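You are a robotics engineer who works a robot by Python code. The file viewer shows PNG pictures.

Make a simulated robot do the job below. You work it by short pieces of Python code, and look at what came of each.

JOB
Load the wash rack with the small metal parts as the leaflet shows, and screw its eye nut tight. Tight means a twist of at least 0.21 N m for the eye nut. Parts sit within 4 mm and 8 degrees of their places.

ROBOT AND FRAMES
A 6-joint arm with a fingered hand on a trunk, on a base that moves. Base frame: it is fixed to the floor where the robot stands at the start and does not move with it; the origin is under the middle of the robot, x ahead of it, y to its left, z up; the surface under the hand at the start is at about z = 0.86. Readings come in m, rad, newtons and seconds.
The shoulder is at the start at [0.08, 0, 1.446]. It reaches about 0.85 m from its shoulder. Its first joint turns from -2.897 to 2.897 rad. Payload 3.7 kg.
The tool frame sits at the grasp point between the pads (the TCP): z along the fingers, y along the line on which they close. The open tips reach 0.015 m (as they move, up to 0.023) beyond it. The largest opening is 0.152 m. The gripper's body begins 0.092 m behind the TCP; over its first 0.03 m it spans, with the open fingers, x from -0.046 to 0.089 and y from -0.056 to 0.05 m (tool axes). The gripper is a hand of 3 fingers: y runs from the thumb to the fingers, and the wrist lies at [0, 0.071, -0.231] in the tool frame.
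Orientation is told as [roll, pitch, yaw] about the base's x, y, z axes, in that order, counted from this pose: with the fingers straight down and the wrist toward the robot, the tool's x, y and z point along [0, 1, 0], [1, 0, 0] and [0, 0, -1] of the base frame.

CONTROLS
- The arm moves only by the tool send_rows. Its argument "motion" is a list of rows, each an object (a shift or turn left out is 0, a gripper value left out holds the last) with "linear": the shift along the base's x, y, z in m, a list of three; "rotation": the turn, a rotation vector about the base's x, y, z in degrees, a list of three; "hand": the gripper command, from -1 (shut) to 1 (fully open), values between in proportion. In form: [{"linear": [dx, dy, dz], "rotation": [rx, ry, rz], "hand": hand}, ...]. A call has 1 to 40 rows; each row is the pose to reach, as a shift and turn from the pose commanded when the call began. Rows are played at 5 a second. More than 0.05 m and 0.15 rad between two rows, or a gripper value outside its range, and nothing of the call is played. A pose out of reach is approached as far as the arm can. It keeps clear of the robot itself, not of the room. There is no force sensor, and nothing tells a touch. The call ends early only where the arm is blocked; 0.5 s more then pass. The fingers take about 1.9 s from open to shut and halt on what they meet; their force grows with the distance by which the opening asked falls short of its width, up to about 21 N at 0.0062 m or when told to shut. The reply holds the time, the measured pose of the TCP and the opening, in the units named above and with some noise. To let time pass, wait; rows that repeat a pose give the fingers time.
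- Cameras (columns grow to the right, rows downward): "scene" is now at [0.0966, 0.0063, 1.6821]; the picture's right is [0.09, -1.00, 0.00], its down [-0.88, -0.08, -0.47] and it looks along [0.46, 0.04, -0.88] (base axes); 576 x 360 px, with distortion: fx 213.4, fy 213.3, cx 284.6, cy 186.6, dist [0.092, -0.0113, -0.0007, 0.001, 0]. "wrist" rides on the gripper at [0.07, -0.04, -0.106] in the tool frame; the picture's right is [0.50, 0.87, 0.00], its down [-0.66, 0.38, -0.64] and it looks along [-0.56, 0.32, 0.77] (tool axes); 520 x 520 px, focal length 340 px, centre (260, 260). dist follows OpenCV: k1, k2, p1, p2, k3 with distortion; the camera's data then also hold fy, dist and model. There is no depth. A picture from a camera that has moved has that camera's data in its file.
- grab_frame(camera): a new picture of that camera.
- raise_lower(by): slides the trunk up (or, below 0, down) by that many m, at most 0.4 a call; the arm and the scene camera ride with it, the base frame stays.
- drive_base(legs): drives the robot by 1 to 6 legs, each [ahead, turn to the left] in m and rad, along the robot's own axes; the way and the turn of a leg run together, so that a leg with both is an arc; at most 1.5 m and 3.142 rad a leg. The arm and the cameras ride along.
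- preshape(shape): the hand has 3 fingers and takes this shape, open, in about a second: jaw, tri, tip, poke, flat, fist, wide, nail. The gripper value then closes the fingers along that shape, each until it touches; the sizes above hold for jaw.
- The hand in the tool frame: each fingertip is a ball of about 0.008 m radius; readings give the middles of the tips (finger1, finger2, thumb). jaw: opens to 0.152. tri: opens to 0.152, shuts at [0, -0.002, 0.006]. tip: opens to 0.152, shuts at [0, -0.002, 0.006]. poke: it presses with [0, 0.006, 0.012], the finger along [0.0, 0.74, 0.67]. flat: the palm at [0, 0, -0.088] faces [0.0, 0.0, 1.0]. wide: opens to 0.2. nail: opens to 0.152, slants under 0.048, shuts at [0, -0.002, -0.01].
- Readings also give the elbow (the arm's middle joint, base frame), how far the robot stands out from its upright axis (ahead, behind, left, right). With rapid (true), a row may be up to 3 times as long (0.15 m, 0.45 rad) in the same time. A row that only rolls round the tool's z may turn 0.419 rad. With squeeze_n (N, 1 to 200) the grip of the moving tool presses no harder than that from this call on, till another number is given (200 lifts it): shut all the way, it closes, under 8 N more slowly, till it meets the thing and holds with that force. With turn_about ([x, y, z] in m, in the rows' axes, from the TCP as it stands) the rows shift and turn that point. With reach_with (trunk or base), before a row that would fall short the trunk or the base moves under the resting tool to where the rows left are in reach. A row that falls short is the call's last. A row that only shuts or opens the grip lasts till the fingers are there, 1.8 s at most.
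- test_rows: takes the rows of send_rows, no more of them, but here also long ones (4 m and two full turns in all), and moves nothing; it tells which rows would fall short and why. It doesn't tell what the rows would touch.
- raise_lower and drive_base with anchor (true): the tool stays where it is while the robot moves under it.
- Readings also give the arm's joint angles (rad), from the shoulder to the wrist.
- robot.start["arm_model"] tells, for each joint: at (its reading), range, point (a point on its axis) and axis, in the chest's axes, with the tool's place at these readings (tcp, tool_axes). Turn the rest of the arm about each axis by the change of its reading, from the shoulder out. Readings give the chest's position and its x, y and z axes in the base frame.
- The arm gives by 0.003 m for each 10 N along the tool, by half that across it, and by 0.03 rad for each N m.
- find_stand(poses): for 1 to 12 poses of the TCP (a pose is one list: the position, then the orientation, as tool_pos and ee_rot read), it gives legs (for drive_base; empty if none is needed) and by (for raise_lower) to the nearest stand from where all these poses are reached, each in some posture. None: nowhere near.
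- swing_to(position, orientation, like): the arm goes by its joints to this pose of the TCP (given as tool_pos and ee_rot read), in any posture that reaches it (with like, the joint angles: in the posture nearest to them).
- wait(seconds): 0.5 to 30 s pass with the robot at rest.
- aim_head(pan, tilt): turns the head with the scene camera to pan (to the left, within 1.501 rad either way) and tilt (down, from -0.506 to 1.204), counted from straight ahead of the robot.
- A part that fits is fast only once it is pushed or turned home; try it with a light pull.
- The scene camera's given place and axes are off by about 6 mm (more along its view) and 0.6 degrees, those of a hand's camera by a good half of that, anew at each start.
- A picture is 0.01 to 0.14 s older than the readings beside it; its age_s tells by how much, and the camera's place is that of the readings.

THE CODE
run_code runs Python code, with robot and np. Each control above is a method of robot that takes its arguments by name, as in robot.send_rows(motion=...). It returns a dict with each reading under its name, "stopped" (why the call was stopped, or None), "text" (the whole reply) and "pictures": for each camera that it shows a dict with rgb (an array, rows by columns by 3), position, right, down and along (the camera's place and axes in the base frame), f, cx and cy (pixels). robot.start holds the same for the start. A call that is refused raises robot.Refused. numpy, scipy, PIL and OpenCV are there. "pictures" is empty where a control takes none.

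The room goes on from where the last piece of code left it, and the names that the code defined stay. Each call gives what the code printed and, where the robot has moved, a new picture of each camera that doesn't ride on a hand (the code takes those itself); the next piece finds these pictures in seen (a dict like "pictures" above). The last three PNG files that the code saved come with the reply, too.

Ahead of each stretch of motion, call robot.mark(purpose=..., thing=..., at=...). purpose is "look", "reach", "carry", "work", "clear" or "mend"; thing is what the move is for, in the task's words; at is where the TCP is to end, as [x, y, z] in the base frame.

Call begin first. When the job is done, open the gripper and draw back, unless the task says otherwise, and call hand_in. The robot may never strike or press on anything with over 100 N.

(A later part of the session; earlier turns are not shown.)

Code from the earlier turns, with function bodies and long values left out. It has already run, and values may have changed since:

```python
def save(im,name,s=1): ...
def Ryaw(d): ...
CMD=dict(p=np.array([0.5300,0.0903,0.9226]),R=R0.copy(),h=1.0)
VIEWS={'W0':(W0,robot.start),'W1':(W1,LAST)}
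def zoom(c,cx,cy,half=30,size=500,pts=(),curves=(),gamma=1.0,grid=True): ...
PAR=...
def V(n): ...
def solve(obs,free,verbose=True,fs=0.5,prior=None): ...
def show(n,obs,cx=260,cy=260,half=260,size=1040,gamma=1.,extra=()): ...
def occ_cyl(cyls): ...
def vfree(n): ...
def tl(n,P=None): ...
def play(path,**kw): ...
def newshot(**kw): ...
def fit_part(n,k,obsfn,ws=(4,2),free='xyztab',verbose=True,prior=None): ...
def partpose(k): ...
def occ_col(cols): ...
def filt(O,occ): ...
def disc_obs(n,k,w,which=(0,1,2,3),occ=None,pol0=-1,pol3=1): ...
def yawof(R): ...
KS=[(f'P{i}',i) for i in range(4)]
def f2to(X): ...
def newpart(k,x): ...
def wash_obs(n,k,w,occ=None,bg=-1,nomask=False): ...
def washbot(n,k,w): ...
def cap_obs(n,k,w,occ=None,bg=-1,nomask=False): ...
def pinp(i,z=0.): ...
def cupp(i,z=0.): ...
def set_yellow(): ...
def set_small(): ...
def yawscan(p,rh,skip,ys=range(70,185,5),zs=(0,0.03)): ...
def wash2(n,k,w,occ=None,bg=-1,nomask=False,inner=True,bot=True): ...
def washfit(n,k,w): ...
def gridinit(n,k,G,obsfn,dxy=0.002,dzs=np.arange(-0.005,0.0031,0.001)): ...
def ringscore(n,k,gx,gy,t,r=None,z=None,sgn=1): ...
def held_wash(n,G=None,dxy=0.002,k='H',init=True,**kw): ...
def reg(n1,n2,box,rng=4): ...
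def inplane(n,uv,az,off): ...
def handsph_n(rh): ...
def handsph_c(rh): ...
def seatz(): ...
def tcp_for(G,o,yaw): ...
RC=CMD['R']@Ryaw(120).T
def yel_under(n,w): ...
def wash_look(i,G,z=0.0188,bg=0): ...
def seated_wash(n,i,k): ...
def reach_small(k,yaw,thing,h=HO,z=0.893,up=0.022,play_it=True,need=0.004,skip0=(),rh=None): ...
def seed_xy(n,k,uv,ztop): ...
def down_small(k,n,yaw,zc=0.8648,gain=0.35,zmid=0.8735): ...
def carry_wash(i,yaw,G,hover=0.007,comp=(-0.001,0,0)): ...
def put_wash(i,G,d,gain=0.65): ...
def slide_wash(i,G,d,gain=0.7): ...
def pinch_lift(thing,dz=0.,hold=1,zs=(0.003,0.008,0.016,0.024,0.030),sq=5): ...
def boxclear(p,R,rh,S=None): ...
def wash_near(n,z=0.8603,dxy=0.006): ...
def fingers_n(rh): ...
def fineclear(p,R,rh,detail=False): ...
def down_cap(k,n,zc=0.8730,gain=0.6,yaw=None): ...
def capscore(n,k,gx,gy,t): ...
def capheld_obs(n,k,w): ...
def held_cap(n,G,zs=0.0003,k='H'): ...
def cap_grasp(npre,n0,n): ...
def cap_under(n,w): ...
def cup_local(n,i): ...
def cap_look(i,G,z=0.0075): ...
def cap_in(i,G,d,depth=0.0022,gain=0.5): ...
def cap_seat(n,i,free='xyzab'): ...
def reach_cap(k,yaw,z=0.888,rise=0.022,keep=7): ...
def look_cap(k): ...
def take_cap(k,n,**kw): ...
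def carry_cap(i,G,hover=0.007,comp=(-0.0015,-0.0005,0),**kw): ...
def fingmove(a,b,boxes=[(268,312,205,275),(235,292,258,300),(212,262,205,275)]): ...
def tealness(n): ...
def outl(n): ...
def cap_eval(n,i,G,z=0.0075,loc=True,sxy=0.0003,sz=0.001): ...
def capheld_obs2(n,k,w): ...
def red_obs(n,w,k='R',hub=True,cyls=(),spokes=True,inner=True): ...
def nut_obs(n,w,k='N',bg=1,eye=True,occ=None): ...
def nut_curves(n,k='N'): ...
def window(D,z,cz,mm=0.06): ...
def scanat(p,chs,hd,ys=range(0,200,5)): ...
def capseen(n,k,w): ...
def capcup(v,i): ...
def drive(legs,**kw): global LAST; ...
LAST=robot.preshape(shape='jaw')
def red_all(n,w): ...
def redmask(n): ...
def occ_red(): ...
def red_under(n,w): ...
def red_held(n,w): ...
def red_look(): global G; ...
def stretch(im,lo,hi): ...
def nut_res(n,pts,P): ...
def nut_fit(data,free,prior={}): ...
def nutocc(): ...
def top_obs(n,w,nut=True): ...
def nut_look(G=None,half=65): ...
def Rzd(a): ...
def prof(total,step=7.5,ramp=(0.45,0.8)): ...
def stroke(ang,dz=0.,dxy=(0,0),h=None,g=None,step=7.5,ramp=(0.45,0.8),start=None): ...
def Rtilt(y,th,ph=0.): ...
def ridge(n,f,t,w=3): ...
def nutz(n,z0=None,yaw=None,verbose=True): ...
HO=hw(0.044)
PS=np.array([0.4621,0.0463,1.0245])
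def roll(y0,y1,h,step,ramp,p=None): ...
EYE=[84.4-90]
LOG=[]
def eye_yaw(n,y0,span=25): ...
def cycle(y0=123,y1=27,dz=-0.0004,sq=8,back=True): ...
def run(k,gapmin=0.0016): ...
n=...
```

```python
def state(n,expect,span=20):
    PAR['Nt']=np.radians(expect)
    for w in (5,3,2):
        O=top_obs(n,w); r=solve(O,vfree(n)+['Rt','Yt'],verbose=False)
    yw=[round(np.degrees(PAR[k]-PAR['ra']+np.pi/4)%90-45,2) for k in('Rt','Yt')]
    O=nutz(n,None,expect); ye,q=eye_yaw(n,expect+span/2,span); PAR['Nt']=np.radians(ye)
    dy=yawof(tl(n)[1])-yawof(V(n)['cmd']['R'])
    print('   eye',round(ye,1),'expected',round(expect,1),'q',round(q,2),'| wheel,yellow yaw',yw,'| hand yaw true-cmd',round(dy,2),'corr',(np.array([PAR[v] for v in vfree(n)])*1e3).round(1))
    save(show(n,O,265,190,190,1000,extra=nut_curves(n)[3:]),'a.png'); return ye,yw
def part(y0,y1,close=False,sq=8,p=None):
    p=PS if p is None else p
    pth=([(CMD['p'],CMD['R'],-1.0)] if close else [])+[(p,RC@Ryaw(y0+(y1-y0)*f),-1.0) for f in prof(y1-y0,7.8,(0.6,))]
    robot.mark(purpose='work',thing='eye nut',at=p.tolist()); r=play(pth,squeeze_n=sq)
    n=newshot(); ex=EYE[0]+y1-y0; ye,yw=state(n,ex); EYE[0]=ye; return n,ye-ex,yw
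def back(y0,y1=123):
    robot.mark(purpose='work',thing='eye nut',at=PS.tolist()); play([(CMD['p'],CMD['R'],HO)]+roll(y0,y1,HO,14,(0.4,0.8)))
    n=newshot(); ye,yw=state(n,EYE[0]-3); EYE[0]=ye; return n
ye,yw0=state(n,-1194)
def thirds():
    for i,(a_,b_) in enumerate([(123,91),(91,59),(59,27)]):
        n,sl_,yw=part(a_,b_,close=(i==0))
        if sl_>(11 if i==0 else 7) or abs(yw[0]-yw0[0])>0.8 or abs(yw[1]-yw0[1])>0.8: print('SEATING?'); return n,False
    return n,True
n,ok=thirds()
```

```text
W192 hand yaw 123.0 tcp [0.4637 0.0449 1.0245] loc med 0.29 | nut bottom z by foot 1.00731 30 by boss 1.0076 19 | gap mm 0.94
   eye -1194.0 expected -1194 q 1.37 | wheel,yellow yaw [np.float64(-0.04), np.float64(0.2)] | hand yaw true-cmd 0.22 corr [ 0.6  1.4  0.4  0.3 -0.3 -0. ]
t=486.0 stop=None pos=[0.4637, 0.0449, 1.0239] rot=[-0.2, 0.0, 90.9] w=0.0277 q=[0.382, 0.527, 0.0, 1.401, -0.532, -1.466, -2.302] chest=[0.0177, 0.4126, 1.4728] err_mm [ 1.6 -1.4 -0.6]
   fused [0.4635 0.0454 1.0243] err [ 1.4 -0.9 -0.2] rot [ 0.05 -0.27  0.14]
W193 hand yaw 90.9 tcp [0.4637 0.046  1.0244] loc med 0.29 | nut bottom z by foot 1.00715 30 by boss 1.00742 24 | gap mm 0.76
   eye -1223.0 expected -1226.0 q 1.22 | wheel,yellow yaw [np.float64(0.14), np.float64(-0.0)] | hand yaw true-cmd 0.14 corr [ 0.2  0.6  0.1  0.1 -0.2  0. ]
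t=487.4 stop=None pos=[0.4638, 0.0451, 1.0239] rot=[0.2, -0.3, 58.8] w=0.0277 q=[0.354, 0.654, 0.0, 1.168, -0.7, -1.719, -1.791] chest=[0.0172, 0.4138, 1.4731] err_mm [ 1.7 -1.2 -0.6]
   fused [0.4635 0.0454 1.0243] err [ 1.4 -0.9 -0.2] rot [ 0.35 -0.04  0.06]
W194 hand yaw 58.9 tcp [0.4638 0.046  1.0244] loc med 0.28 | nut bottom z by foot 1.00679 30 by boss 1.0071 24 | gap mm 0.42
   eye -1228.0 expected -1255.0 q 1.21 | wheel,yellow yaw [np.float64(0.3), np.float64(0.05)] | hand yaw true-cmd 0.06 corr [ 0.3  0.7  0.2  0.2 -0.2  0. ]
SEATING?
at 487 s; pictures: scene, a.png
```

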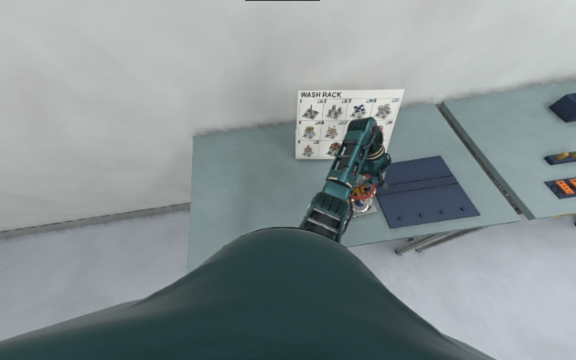

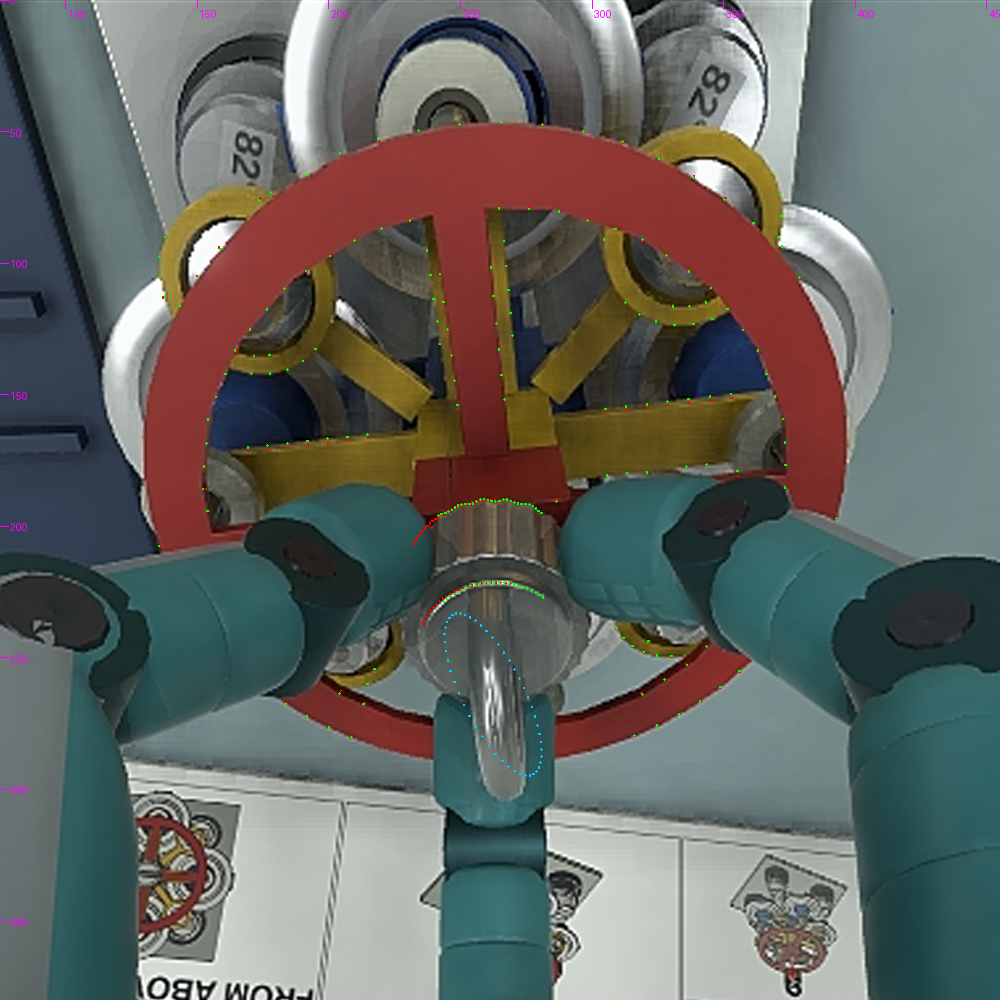

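```python
EYE[0]=-1253.; nprev=n
n,sl_,yw=part(59,27)
save(np.hstack([stretch(zoom(V(k),265,245,65,650),20,200) for k in ('W193',nprev,n)]),'b.png')
```

```text
t=488.7 stop=None pos=[0.464, 0.0457, 1.0238] rot=[-0.2, -0.1, 26.8] w=0.0277 q=[0.367, 0.801, 0.0, 0.88, -0.665, -1.953, -1.267] chest=[0.0181, 0.4148, 1.4735] err_mm [ 1.9 -0.6 -0.7]
   fused [0.4634 0.0464 1.0243] err [ 1.3  0.1 -0.2] rot [-0.15 -0.16  0.02]
W195 hand yaw 26.8 tcp [0.4639 0.0465 1.0245] loc med 0.3 | nut bottom z by foot 1.00632 30 by boss 1.0067 24 | gap mm -0.01
   eye -1260.0 expected -1285.0 q 1.15 | wheel,yellow yaw [np.float64(0.24), np.float64(0.05)] | hand yaw true-cmd 0.02 corr [ 0.5  0.2  0.2  0.1 -0.3  0. ]
at 489 s; pictures: scene, a.png, b.png
```

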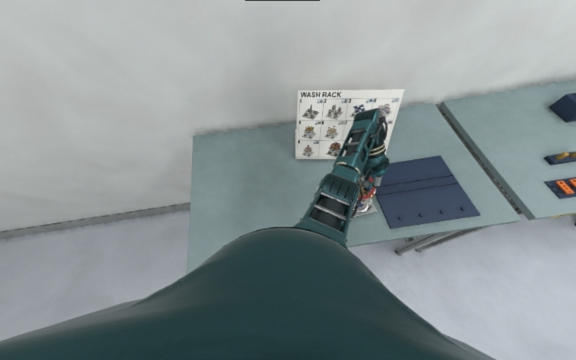

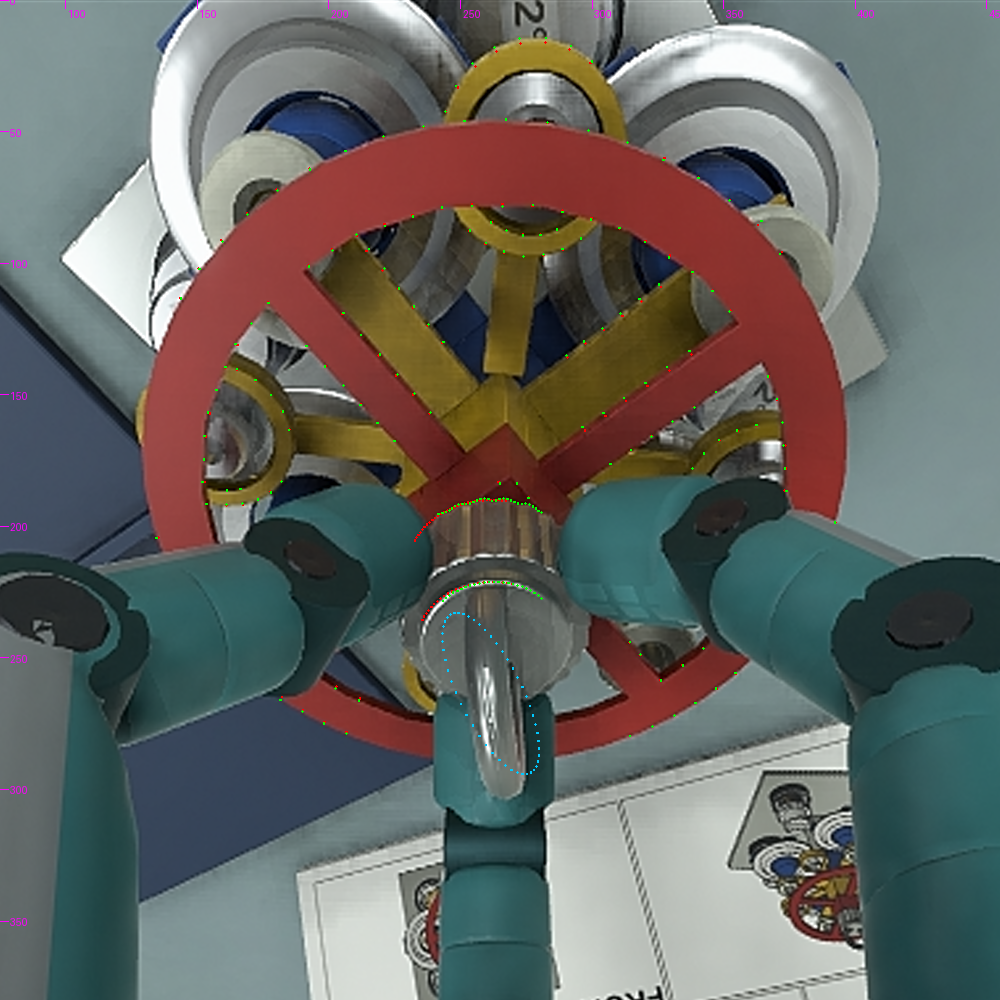

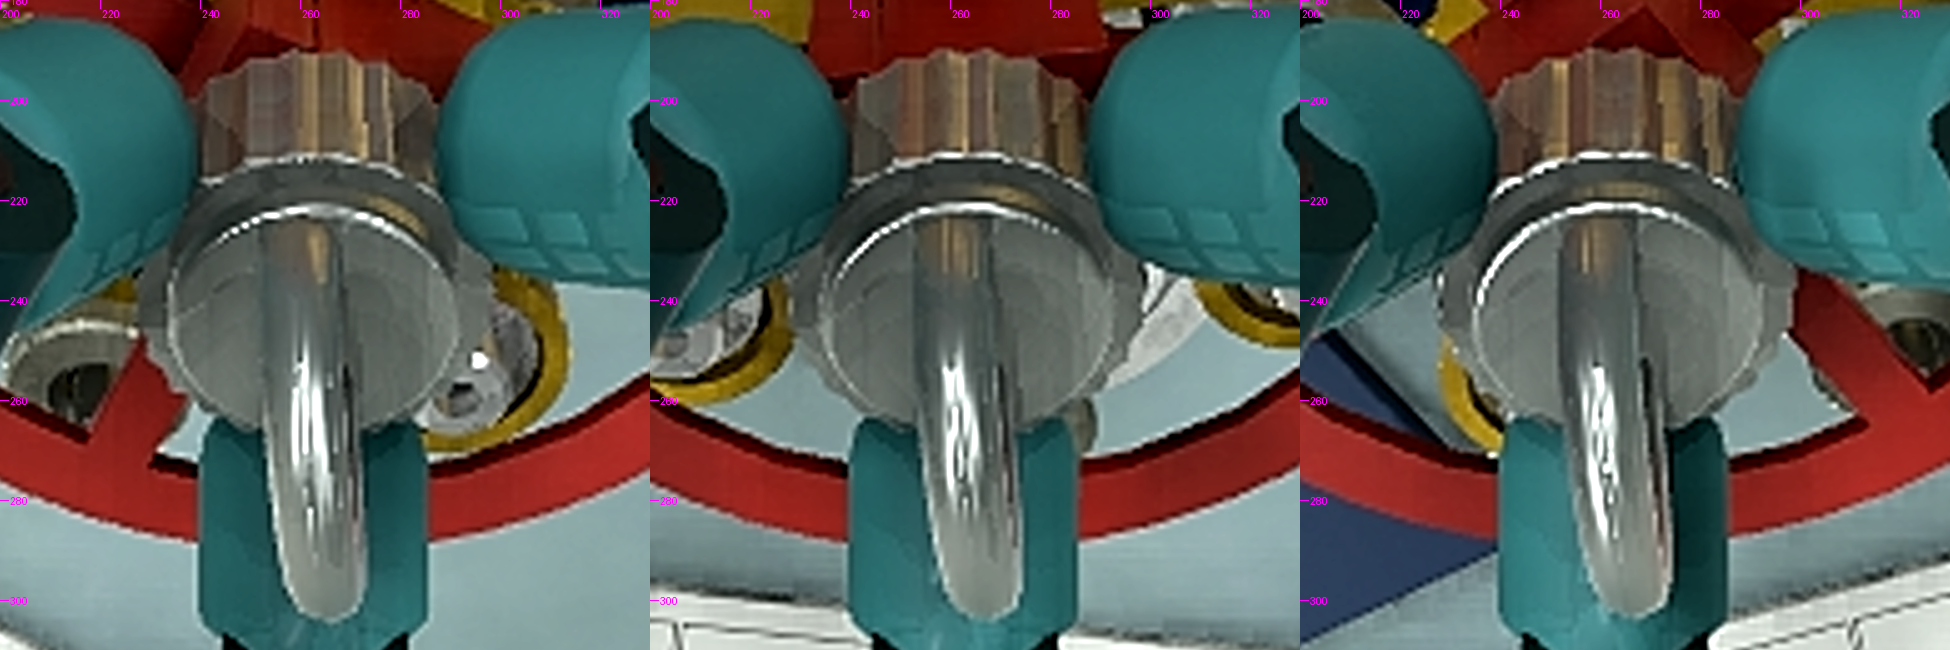

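```python
EYE[0]=-1283.
n=back(27); nb=n
n,ok=thirds()
ks=[k for k in VIEWS if k.startswith('W')]; ks=ks[ks.index(nb):]
save(np.hstack([stretch(zoom(V(k),265,245,65,480),20,200) for k in ks]),'b.png')
```

```text
t=491.9 stop=None pos=[0.4657, 0.0442, 1.0252] rot=[-0.1, -0.1, 123.0] w=0.0448 q=[0.456, 0.468, 0.0, 1.504, -0.182, -1.299, -2.878] chest=[0.0176, 0.4144, 1.4735] err_mm [ 3.6 -2.1  0.7]
   fused [0.4648 0.0443 1.0244] err [ 2.7 -2.  -0.1] rot [ 0.13 -0.    0.23]
W196 hand yaw 123.0 tcp [0.465  0.0447 1.0242] loc med 0.29 | nut bottom z by foot 1.00707 30 by boss 1.00743 23 | gap mm 0.73
   eye -1284.0 expected -1286.0 q 1.32 | wheel,yellow yaw [np.float64(-0.1), np.float64(0.21)] | hand yaw true-cmd 0.23 corr [ 0.3  0.5 -0.2  0.  -0.3 -0. ]
t=494.5 stop=None pos=[0.464, 0.0446, 1.0238] rot=[0.1, -0.2, 90.8] w=0.0241 q=[0.384, 0.532, 0.0, 1.395, -0.532, -1.471, -2.304] chest=[0.0183, 0.4125, 1.4728] err_mm [ 1.9 -1.7 -0.7]
   fused [0.4634 0.045  1.0241] err [ 1.3 -1.3 -0.4] rot [0.31 0.03 0.01]
W197 hand yaw 90.8 tcp [0.4637 0.0451 1.0243] loc med 0.26 | nut bottom z by foot 1.0069 30 by boss 1.00717 24 | gap mm 0.51
   eye -1316.0 expected -1316.0 q 1.28 | wheel,yellow yaw [np.float64(0.04), np.float64(-0.03)] | hand yaw true-cmd 0.01 corr [ 0.3  0.1  0.2  0.1 -0.2  0. ]
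t=496.6 stop=None pos=[0.4635, 0.0451, 1.0241] rot=[-0.1, -0.3, 59.0] w=0.0241 q=[0.358, 0.646, 0.0, 1.187, -0.7, -1.723, -1.796] chest=[0.0191, 0.4128, 1.4748] err_mm [ 1.4 -1.2 -0.4]
   fused [0.4627 0.045  1.0249] err [ 0.6 -1.3  0.4] rot [ 0.26 -0.26  0.07]
W198 hand yaw 58.9 tcp [0.463  0.0454 1.0247] loc med 0.29 | nut bottom z by foot 1.00663 30 by boss 1.00688 24 | gap mm 0.23
   eye -1346.0 expected -1348.0 q 1.37 | wheel,yellow yaw [np.float64(0.22), np.float64(0.07)] | hand yaw true-cmd 0.07 corr [ 0.4  0.4 -0.2  0.  -0.1  0. ]
t=498.1 stop=None pos=[0.4634, 0.0458, 1.0242] rot=[0.0, -0.1, 26.8] w=0.0249 q=[0.367, 0.805, 0.0, 0.873, -0.665, -1.951, -1.267] chest=[0.0175, 0.4134, 1.4739] err_mm [ 1.3 -0.5 -0.3]
   fused [0.4632 0.0458 1.025 ] err [ 1.1 -0.5  0.5] rot [ 0.01 -0.07  0.09]
W199 hand yaw 26.9 tcp [0.4638 0.0464 1.0249] loc med 0.4 | nut bottom z by foot 1.00586 30 by boss 1.00636 24 | gap mm -0.41
   eye -1378.0 expected -1378.0 q 1.35 | wheel,yellow yaw [np.float64(-2.64), np.float64(-1.29)] | hand yaw true-cmd 0.09 corr [ 0.6  0.6 -0.2  0.1 -0.3  0. ]
SEATING?
at 498 s; pictures: scene, a.png, b.png
```

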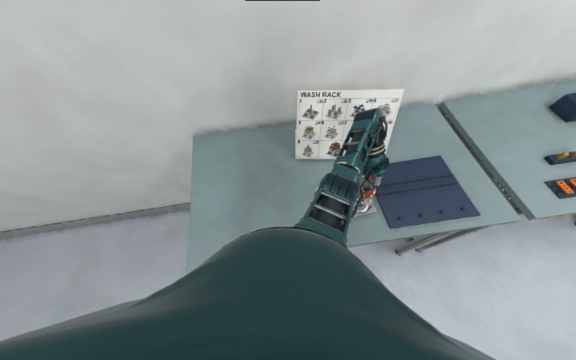

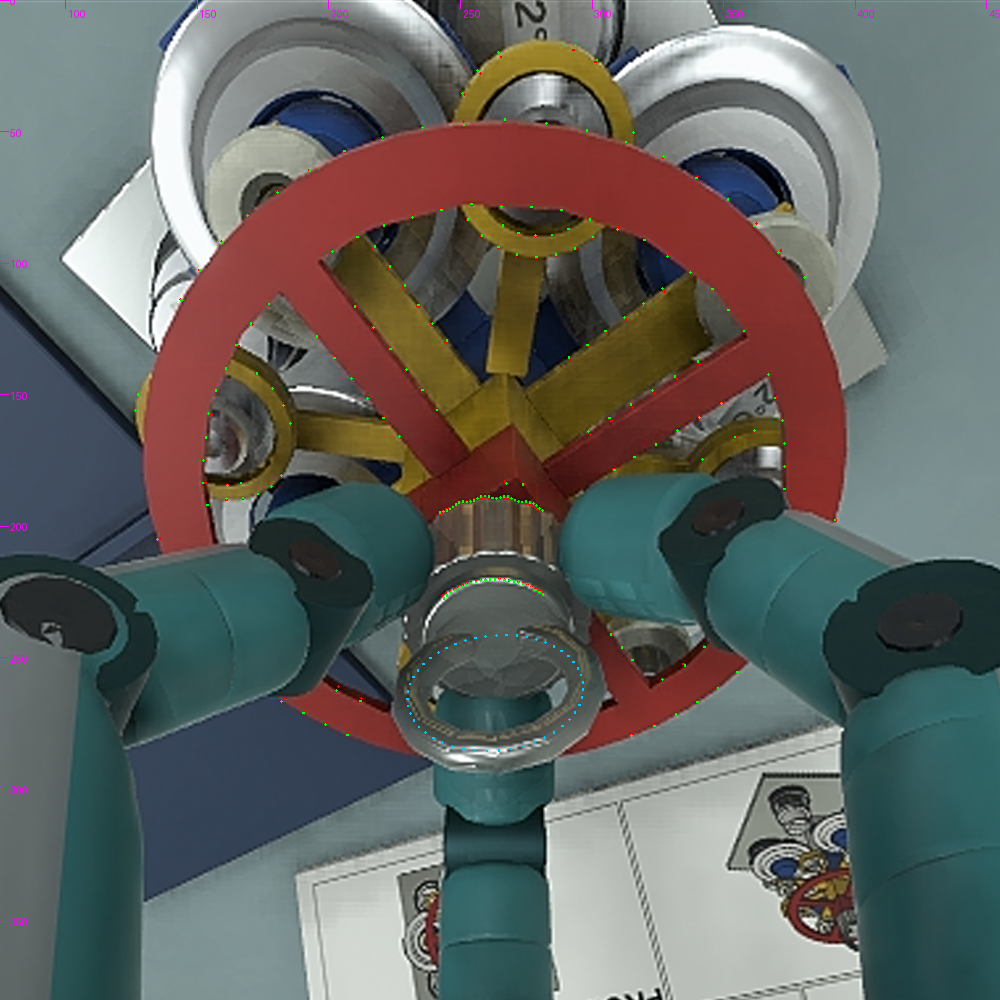

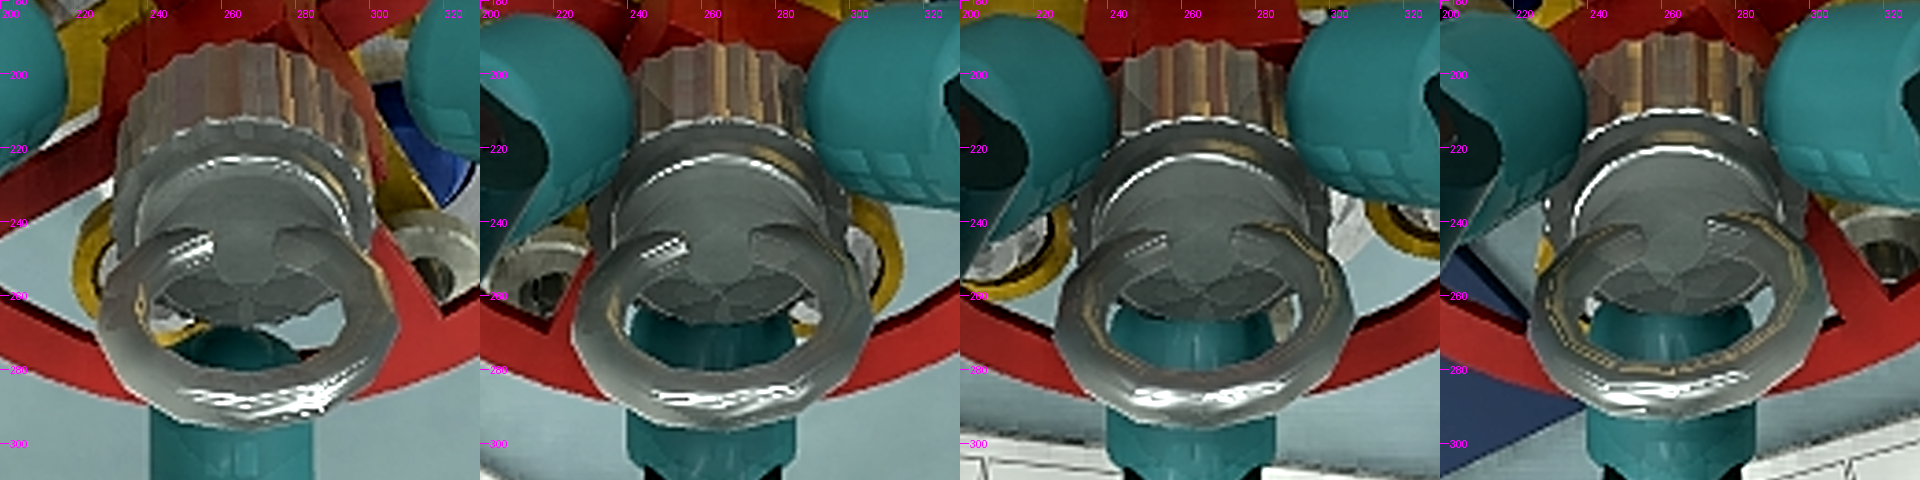

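```python
def tang(k):
    c=partpose(k)[0][:2]-[PAR['rx'],PAR['ry']]; return (np.degrees(np.arctan2(c[1],c[0])-PAR['ra'])+45)%90-45, np.linalg.norm(c)
def discs_state(n):
    O=[]; oc=occ_col('ry'); ow=occ_cyl([(*pinp(i)[:2],0.0135,PAR['Yz']+0.006,PAR['Yz']+0.0135) for i in range(4)]+[(*cupp(j)[:2],0.016,PAR['Yz'],PAR['Yz']+0.0145) for j in range(4)]); out=[]
    for k,i in KS:
        sv={k+c:PAR[k+c] for c in 'xyz'}
        ob=lambda n,w:filt(filt(disc_obs(n,k,w,(0,),pol0=0,pol3=0),oc),ow)
        m=sum(len(o['t']) for o in ob(n,3))
        if m<10: continue
        OO=fit_part(n,k,ob,ws=(4,3,2),free='xy',verbose=False,prior={k+'x':(sv[k+'x'],0.003),k+'y':(sv[k+'y'],0.003)}); O+=OO; a_,r_=tang(k); out.append(f'{k}(n{m}): {a_:.2f} deg r {r_*1e3:.1f}')
    print(n,' | '.join(out)); return O
print([(k,np.round(tang(k),4)) for k,i in KS])
Oa=discs_state('W195'); ia=show('W195',Oa,265,140,190,900); Ob=discs_state(n)
save(np.hstack([ia,show(n,Ob,265,140,190,900)]),'a.png')
```

```text
[('P0', array([1.8046, 0.0568])), ('P1', array([-0.4701,  0.0575])), ('P2', array([-1.6502,  0.0559])), ('P3', array([-1.6301,  0.0557]))]
W195 P1(n28): -0.40 deg r 58.0 | P2(n26): -1.94 deg r 55.7
W199 P1(n29): -0.44 deg r 58.3 | P2(n27): -2.16 deg r 55.8
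at 498 s; pictures: a.png
```

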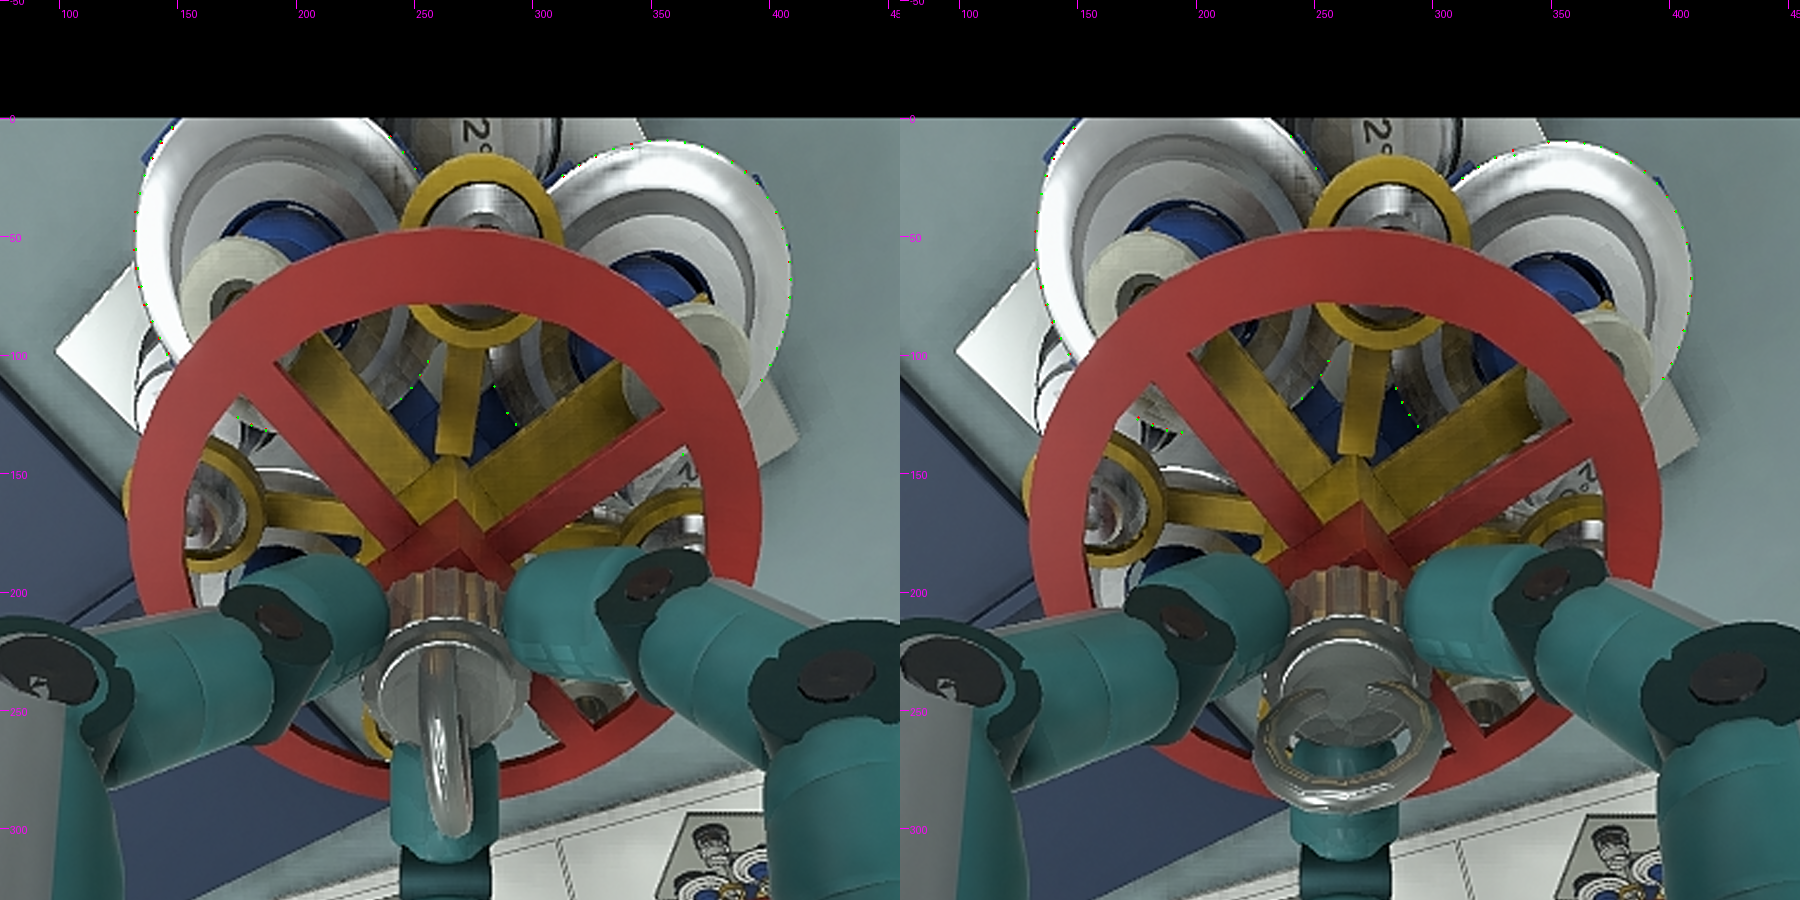

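```python
EYE[0]=-1378.
def state(n,expect,span=20):
    PAR['Nt']=np.radians(expect)
    for w in (6,4,2):
        O=top_obs(n,w); r=solve(O,vfree(n)+['Rt','Yt','Rx','Ry'],verbose=False)
    yw=[round(float((np.degrees(PAR[k]-PAR['ra'])+45)%90-45),2) for k in('Rt','Yt')]
    O=nutz(n,None,expect); ye,q=eye_yaw(n,expect+span/2,span); PAR['Nt']=np.radians(ye)
    dy=yawof(tl(n)[1])-yawof(V(n)['cmd']['R'])
    print('   eye',round(ye,1),'expected',round(expect,1),'q',round(q,2),'| wheel,yellow yaw',yw,'wheel off',(np.array([PAR['Rx']-PAR['rx'],PAR['Ry']-PAR['ry']])*1e3).round(1),'| hand yaw true-cmd',round(dy,2),'corr',(np.array([PAR[v] for v in vfree(n)])*1e3).round(1))
    O+=discs_state(n)
    save(show(n,O,265,190,190,1000,extra=nut_curves(n)[3:]),'a.png'); return ye,yw
discs_state('W196')
n=back(27); nb=n
n,sl_,yw=part(123,111,close=True)
save(np.hstack([stretch(zoom(V(k),265,245,65,650),20,200) for k in (nb,n)]),'b.png')
```

```text
W196 P2(n24): -1.56 deg r 55.8 | P3(n20): -1.48 deg r 55.3
t=501.4 stop=None pos=[0.4639, 0.0453, 1.0255] rot=[0.1, -0.3, 122.8] w=0.0455 q=[0.454, 0.469, 0.0, 1.508, -0.185, -1.309, -2.876] chest=[0.0177, 0.4138, 1.4739] err_mm [ 1.8 -1.   1. ]
   fused [0.4634 0.0456 1.0256] err [ 1.3 -0.7  1.1] rot [0.23 0.23 0.07]
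W200 hand yaw 122.9 tcp [0.4646 0.0456 1.0259] loc med 0.33 | nut bottom z by foot 1.00701 30 by boss 1.00726 19 | gap mm 0.61
   eye -1377.0 expected -1381.0 q 1.43 | wheel,yellow yaw [-3.09, -1.15] wheel off [-0.3  1.1] | hand yaw true-cmd 0.07 corr [ 1.2  0.   0.3 -0.1 -0.7 -0. ]
W200 P2(n23): -1.77 deg r 55.9 | P3(n25): -1.68 deg r 55.1
t=504.3 stop=None pos=[0.4641, 0.047, 1.0244] rot=[0.1, 0.1, 110.9] w=0.0288 q=[0.424, 0.482, 0.0, 1.484, -0.333, -1.349, -2.653] chest=[0.0171, 0.414, 1.4744] err_mm [ 2.   0.7 -0.1]
   fused [0.4632 0.046  1.0249] err [ 1.1 -0.3  0.4] rot [-0.02  0.01  0.09]
W201 hand yaw 110.9 tcp [0.4638 0.0467 1.0252] loc med 0.28 | nut bottom z by foot 1.00732 30 by boss 1.00745 21 | gap mm 0.86
   eye -1381.0 expected -1389.0 q 1.52 | wheel,yellow yaw [-3.67, -1.44] wheel off [-0.1  1.1] | hand yaw true-cmd 0.09 corr [ 0.6  0.8  0.3  0.3 -0.3  0. ]
W201 P0(n13): -0.26 deg r 60.3 | P2(n29): -1.78 deg r 55.4 | P3(n28): -1.54 deg r 55.2
at 504 s; pictures: scene, a.png, b.png
```

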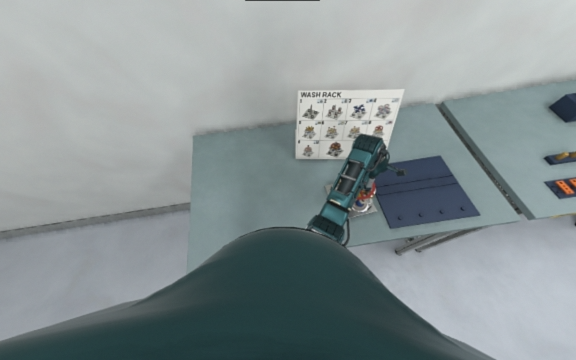

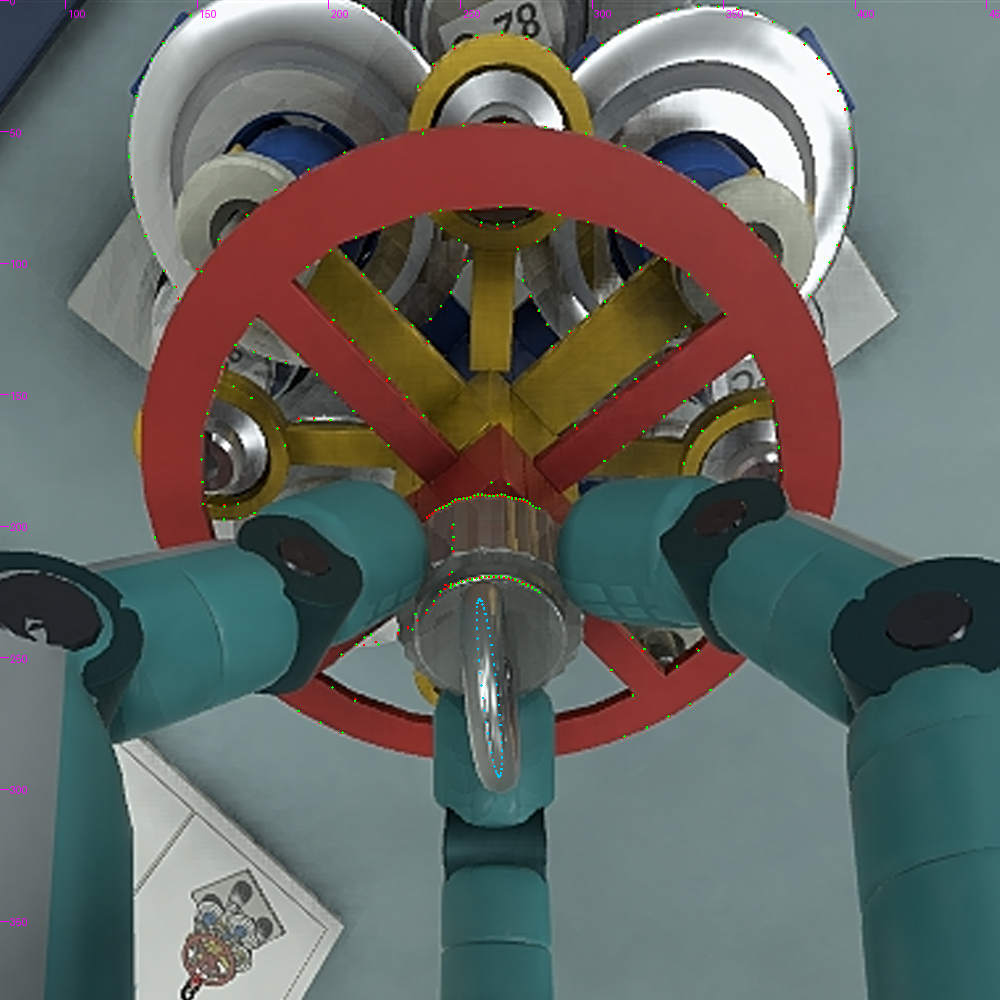

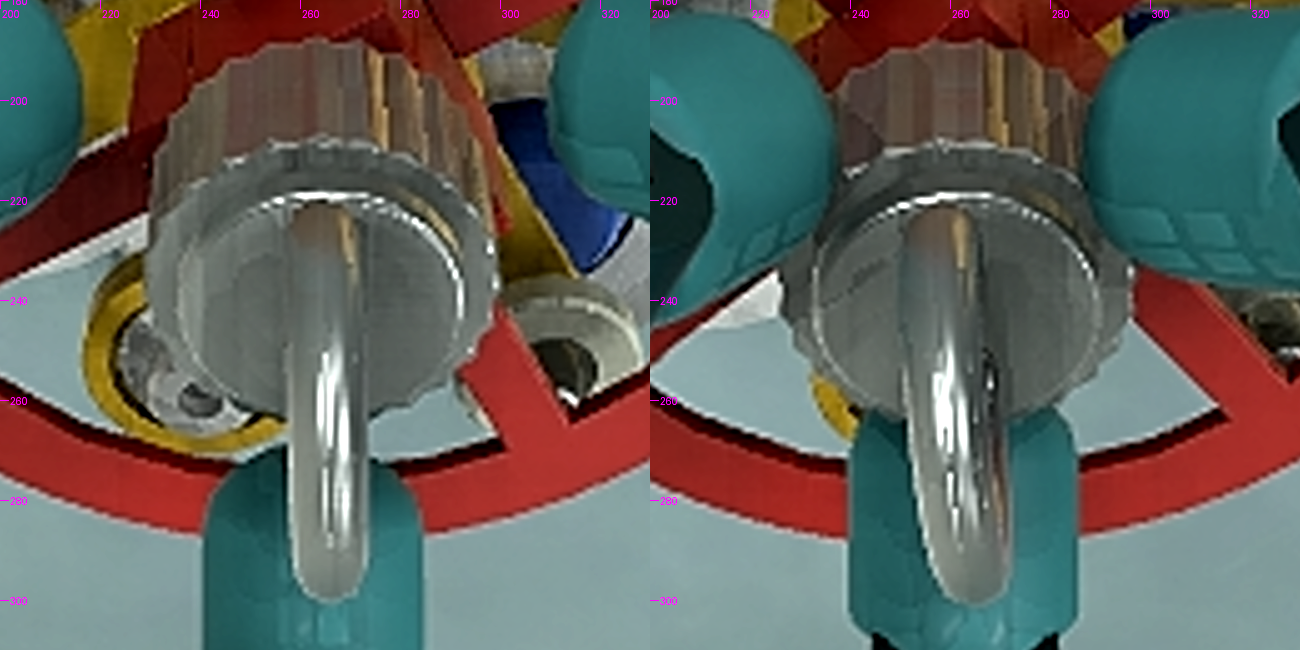

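```python
nprev=n
n,sl_,yw=part(111,95)
print(LAST['fingertips'])
save(np.hstack([stretch(zoom(V(k),265,245,65,650),20,200) for k in (nprev,n)]),'b.png')
```

```text
t=505.6 stop=None pos=[0.4642, 0.0474, 1.0243] rot=[-0.1, 0.0, 95.1] w=0.0285 q=[0.389, 0.517, 0.0, 1.421, -0.497, -1.44, -2.374] chest=[0.0171, 0.414, 1.4743] err_mm [ 2.1  1.1 -0.2]
   fused [0.4637 0.0466 1.0251] err [1.6 0.3 0.6] rot [ 0.   -0.1   0.33]
W202 hand yaw 95.1 tcp [0.4639 0.047  1.0251] loc med 0.24 | nut bottom z by foot 1.0072 30 by boss 1.00734 23 | gap mm 0.75
   eye -1392.0 expected -1397.0 q 1.27 | wheel,yellow yaw [-3.74, -1.75] wheel off [-0.1  1.1] | hand yaw true-cmd 0.33 corr [ 0.2  0.4  0.   0.2 -0.1  0. ]
W202 P2(n21): -2.01 deg r 55.5 | P3(n26): -1.60 deg r 55.1
[[0.0166, 0.01, 0.0042], [-0.0178, 0.0102, 0.0044], [-0.0001, -0.0211, 0.0047]]
at 506 s; pictures: scene, a.png, b.png
```

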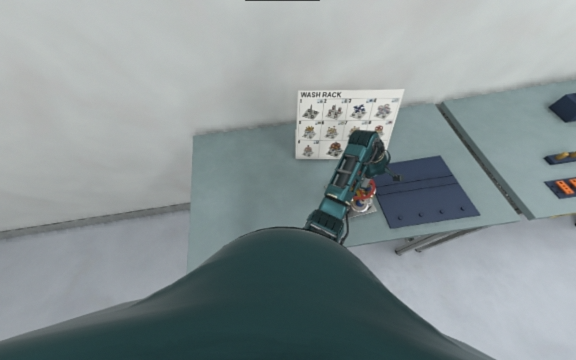

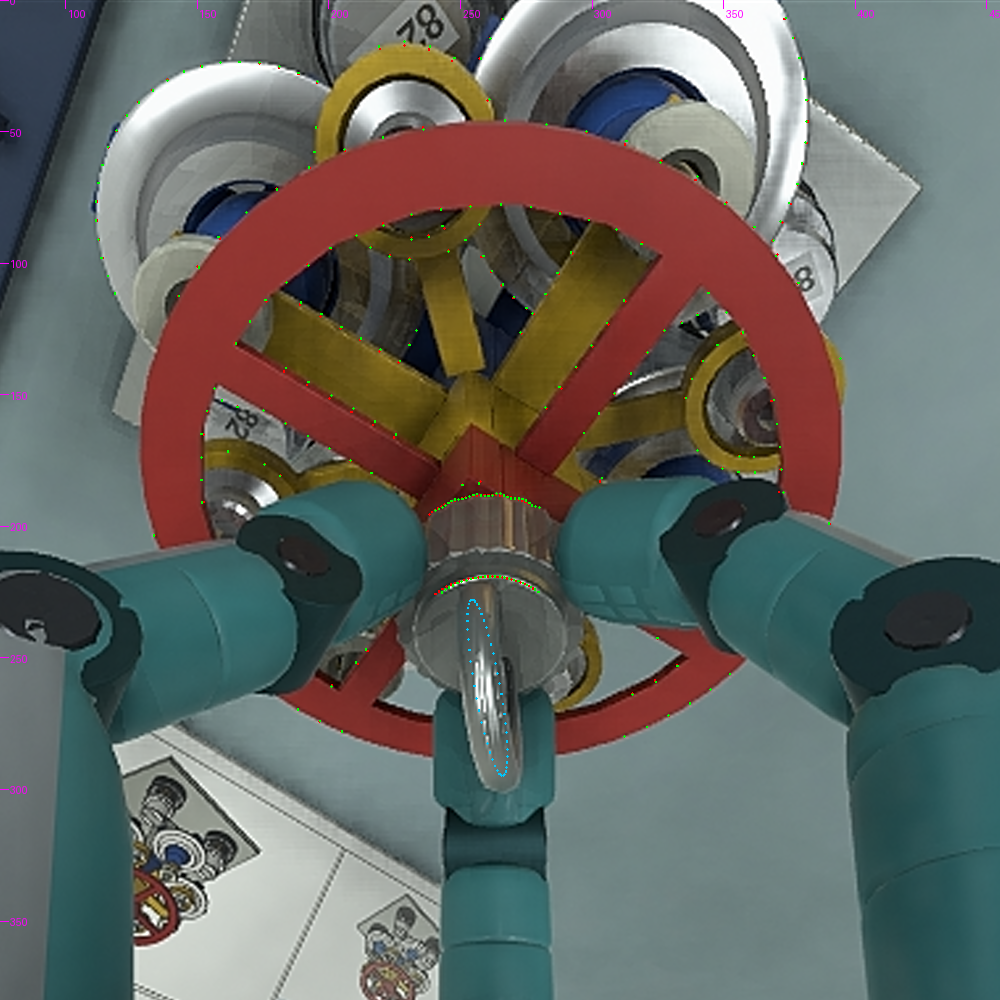

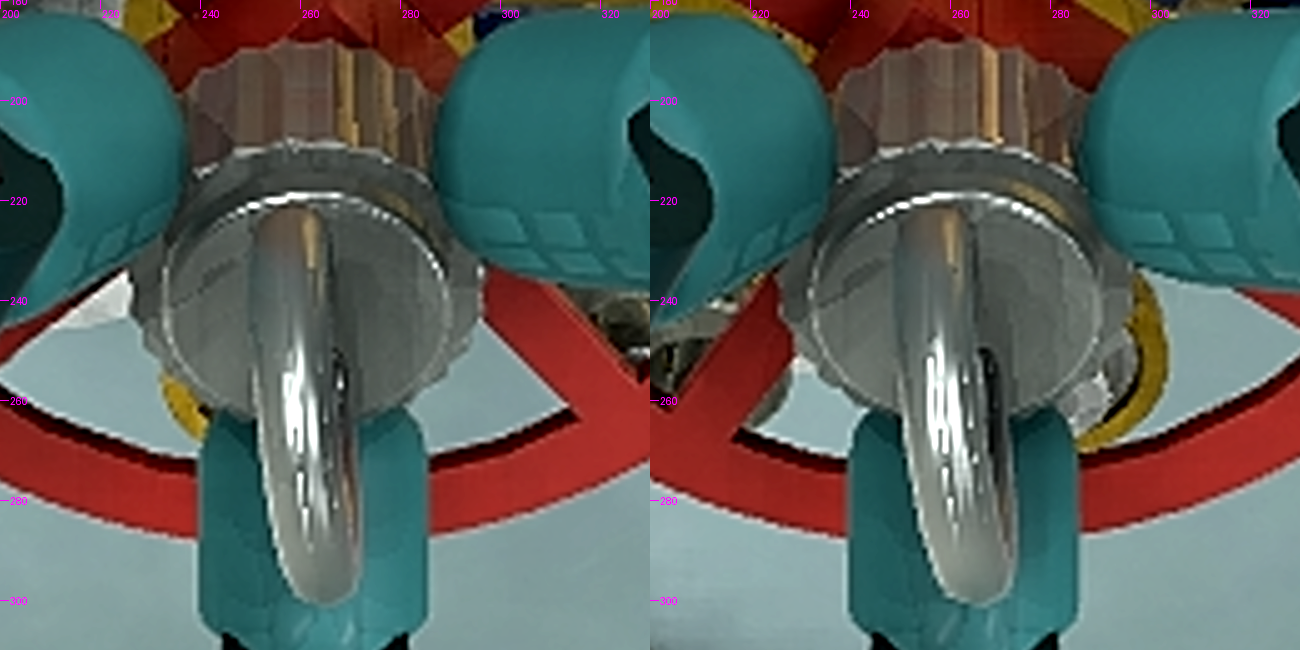

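```python
nprev=n; EYE[0]=-1395.
n,sl_,yw=part(95,73)
print(LAST['fingertips'])
save(np.hstack([stretch(zoom(V(k),265,245,65,650),20,200) for k in (nprev,n)]),'b.png')
```

```text
t=506.9 stop=None pos=[0.4647, 0.0459, 1.0253] rot=[-0.2, -0.2, 72.8] w=0.0273 q=[0.36, 0.592, 0.0, 1.29, -0.653, -1.609, -2.011] chest=[0.0174, 0.4136, 1.4743] err_mm [ 2.6 -0.4  0.8]
   fused [0.4639 0.0458 1.0258] err [ 1.8 -0.5  1.3] rot [ 0.05 -0.24  0.02]
W203 hand yaw 72.8 tcp [0.4643 0.0465 1.0257] loc med 0.29 | nut bottom z by foot 1.00669 30 by boss 1.00693 24 | gap mm 0.29
   eye -1412.0 expected -1417.0 q 1.24 | wheel,yellow yaw [-4.2, -1.69] wheel off [-0.1  0.7] | hand yaw true-cmd 0.02 corr [ 0.4  0.7 -0.1  0.3 -0.1 -0. ]
W203 P1(n14): -0.91 deg r 57.8 | P2(n23): -2.02 deg r 55.6 | P3(n17): -1.58 deg r 55.5
[[0.0177, 0.01, 0.0064], [-0.0178, 0.0102, 0.0044], [0.0002, -0.021, 0.0054]]
at 507 s; pictures: scene, a.png, b.png
```

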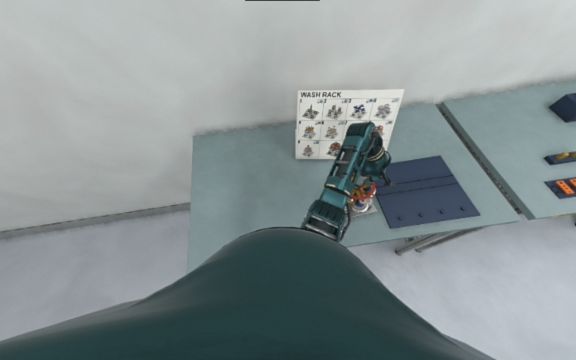

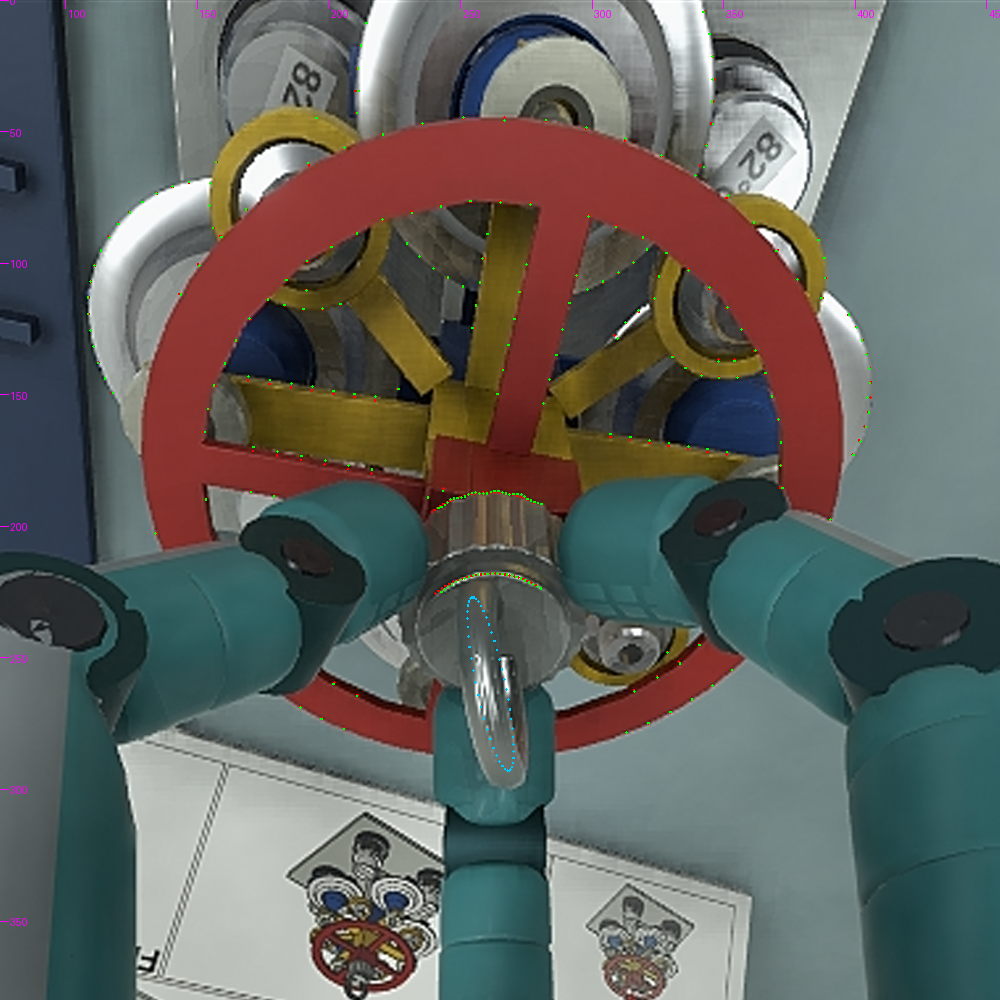

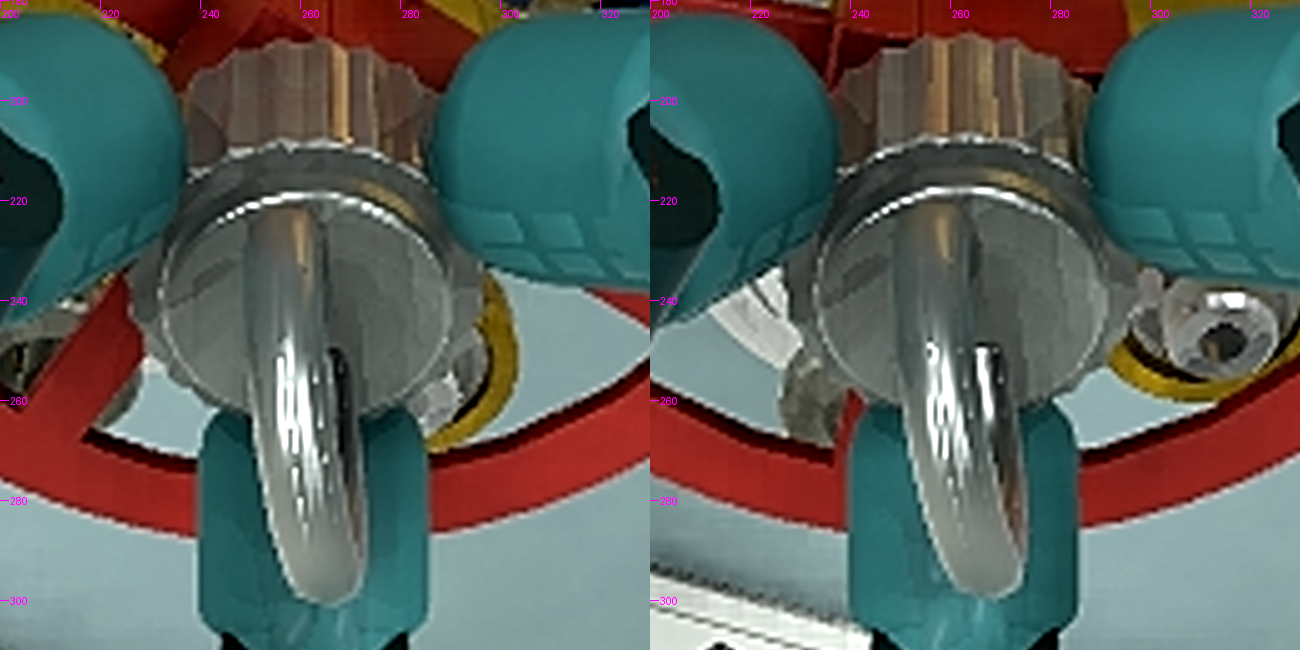

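```python
nprev=n; EYE[0]=-1413.
n,sl_,yw=part(73,50,sq=13)
print(LAST['fingertips'])
save(np.hstack([stretch(zoom(V(k),265,245,65,650),20,200) for k in (nprev,n)]),'b.png')
```

```text
t=508.2 stop=None pos=[0.4648, 0.0457, 1.0248] rot=[-0.3, -0.1, 50.0] w=0.0274 q=[0.354, 0.688, 0.0, 1.105, -0.712, -1.787, -1.651] chest=[0.0176, 0.4144, 1.4743] err_mm [ 2.7 -0.6  0.3]
   fused [0.4637 0.0459 1.025 ] err [ 1.6 -0.4  0.5] rot [-0.08 -0.35  0.24]
W204 hand yaw 50.0 tcp [0.4643 0.0464 1.0251] loc med 0.23 | nut bottom z by foot 1.00621 30 by boss 1.00653 24 | gap mm -0.15
   eye -1412.0 expected -1436.0 q 1.25 | wheel,yellow yaw [-4.54, -2.14] wheel off [-0.1  0.8] | hand yaw true-cmd 0.24 corr [ 0.6  0.5  0.   0.3 -0.2  0. ]
W204 P0(n10): -0.58 deg r 58.9 | P1(n20): -1.07 deg r 58.2 | P2(n24): -2.41 deg r 55.7 | P3(n13): -1.51 deg r 55.5
[[0.0174, 0.0105, 0.0055], [-0.0169, 0.0096, 0.005], [0.0001, -0.02, 0.0043]]
at 508 s; pictures: scene, a.png, b.png
```

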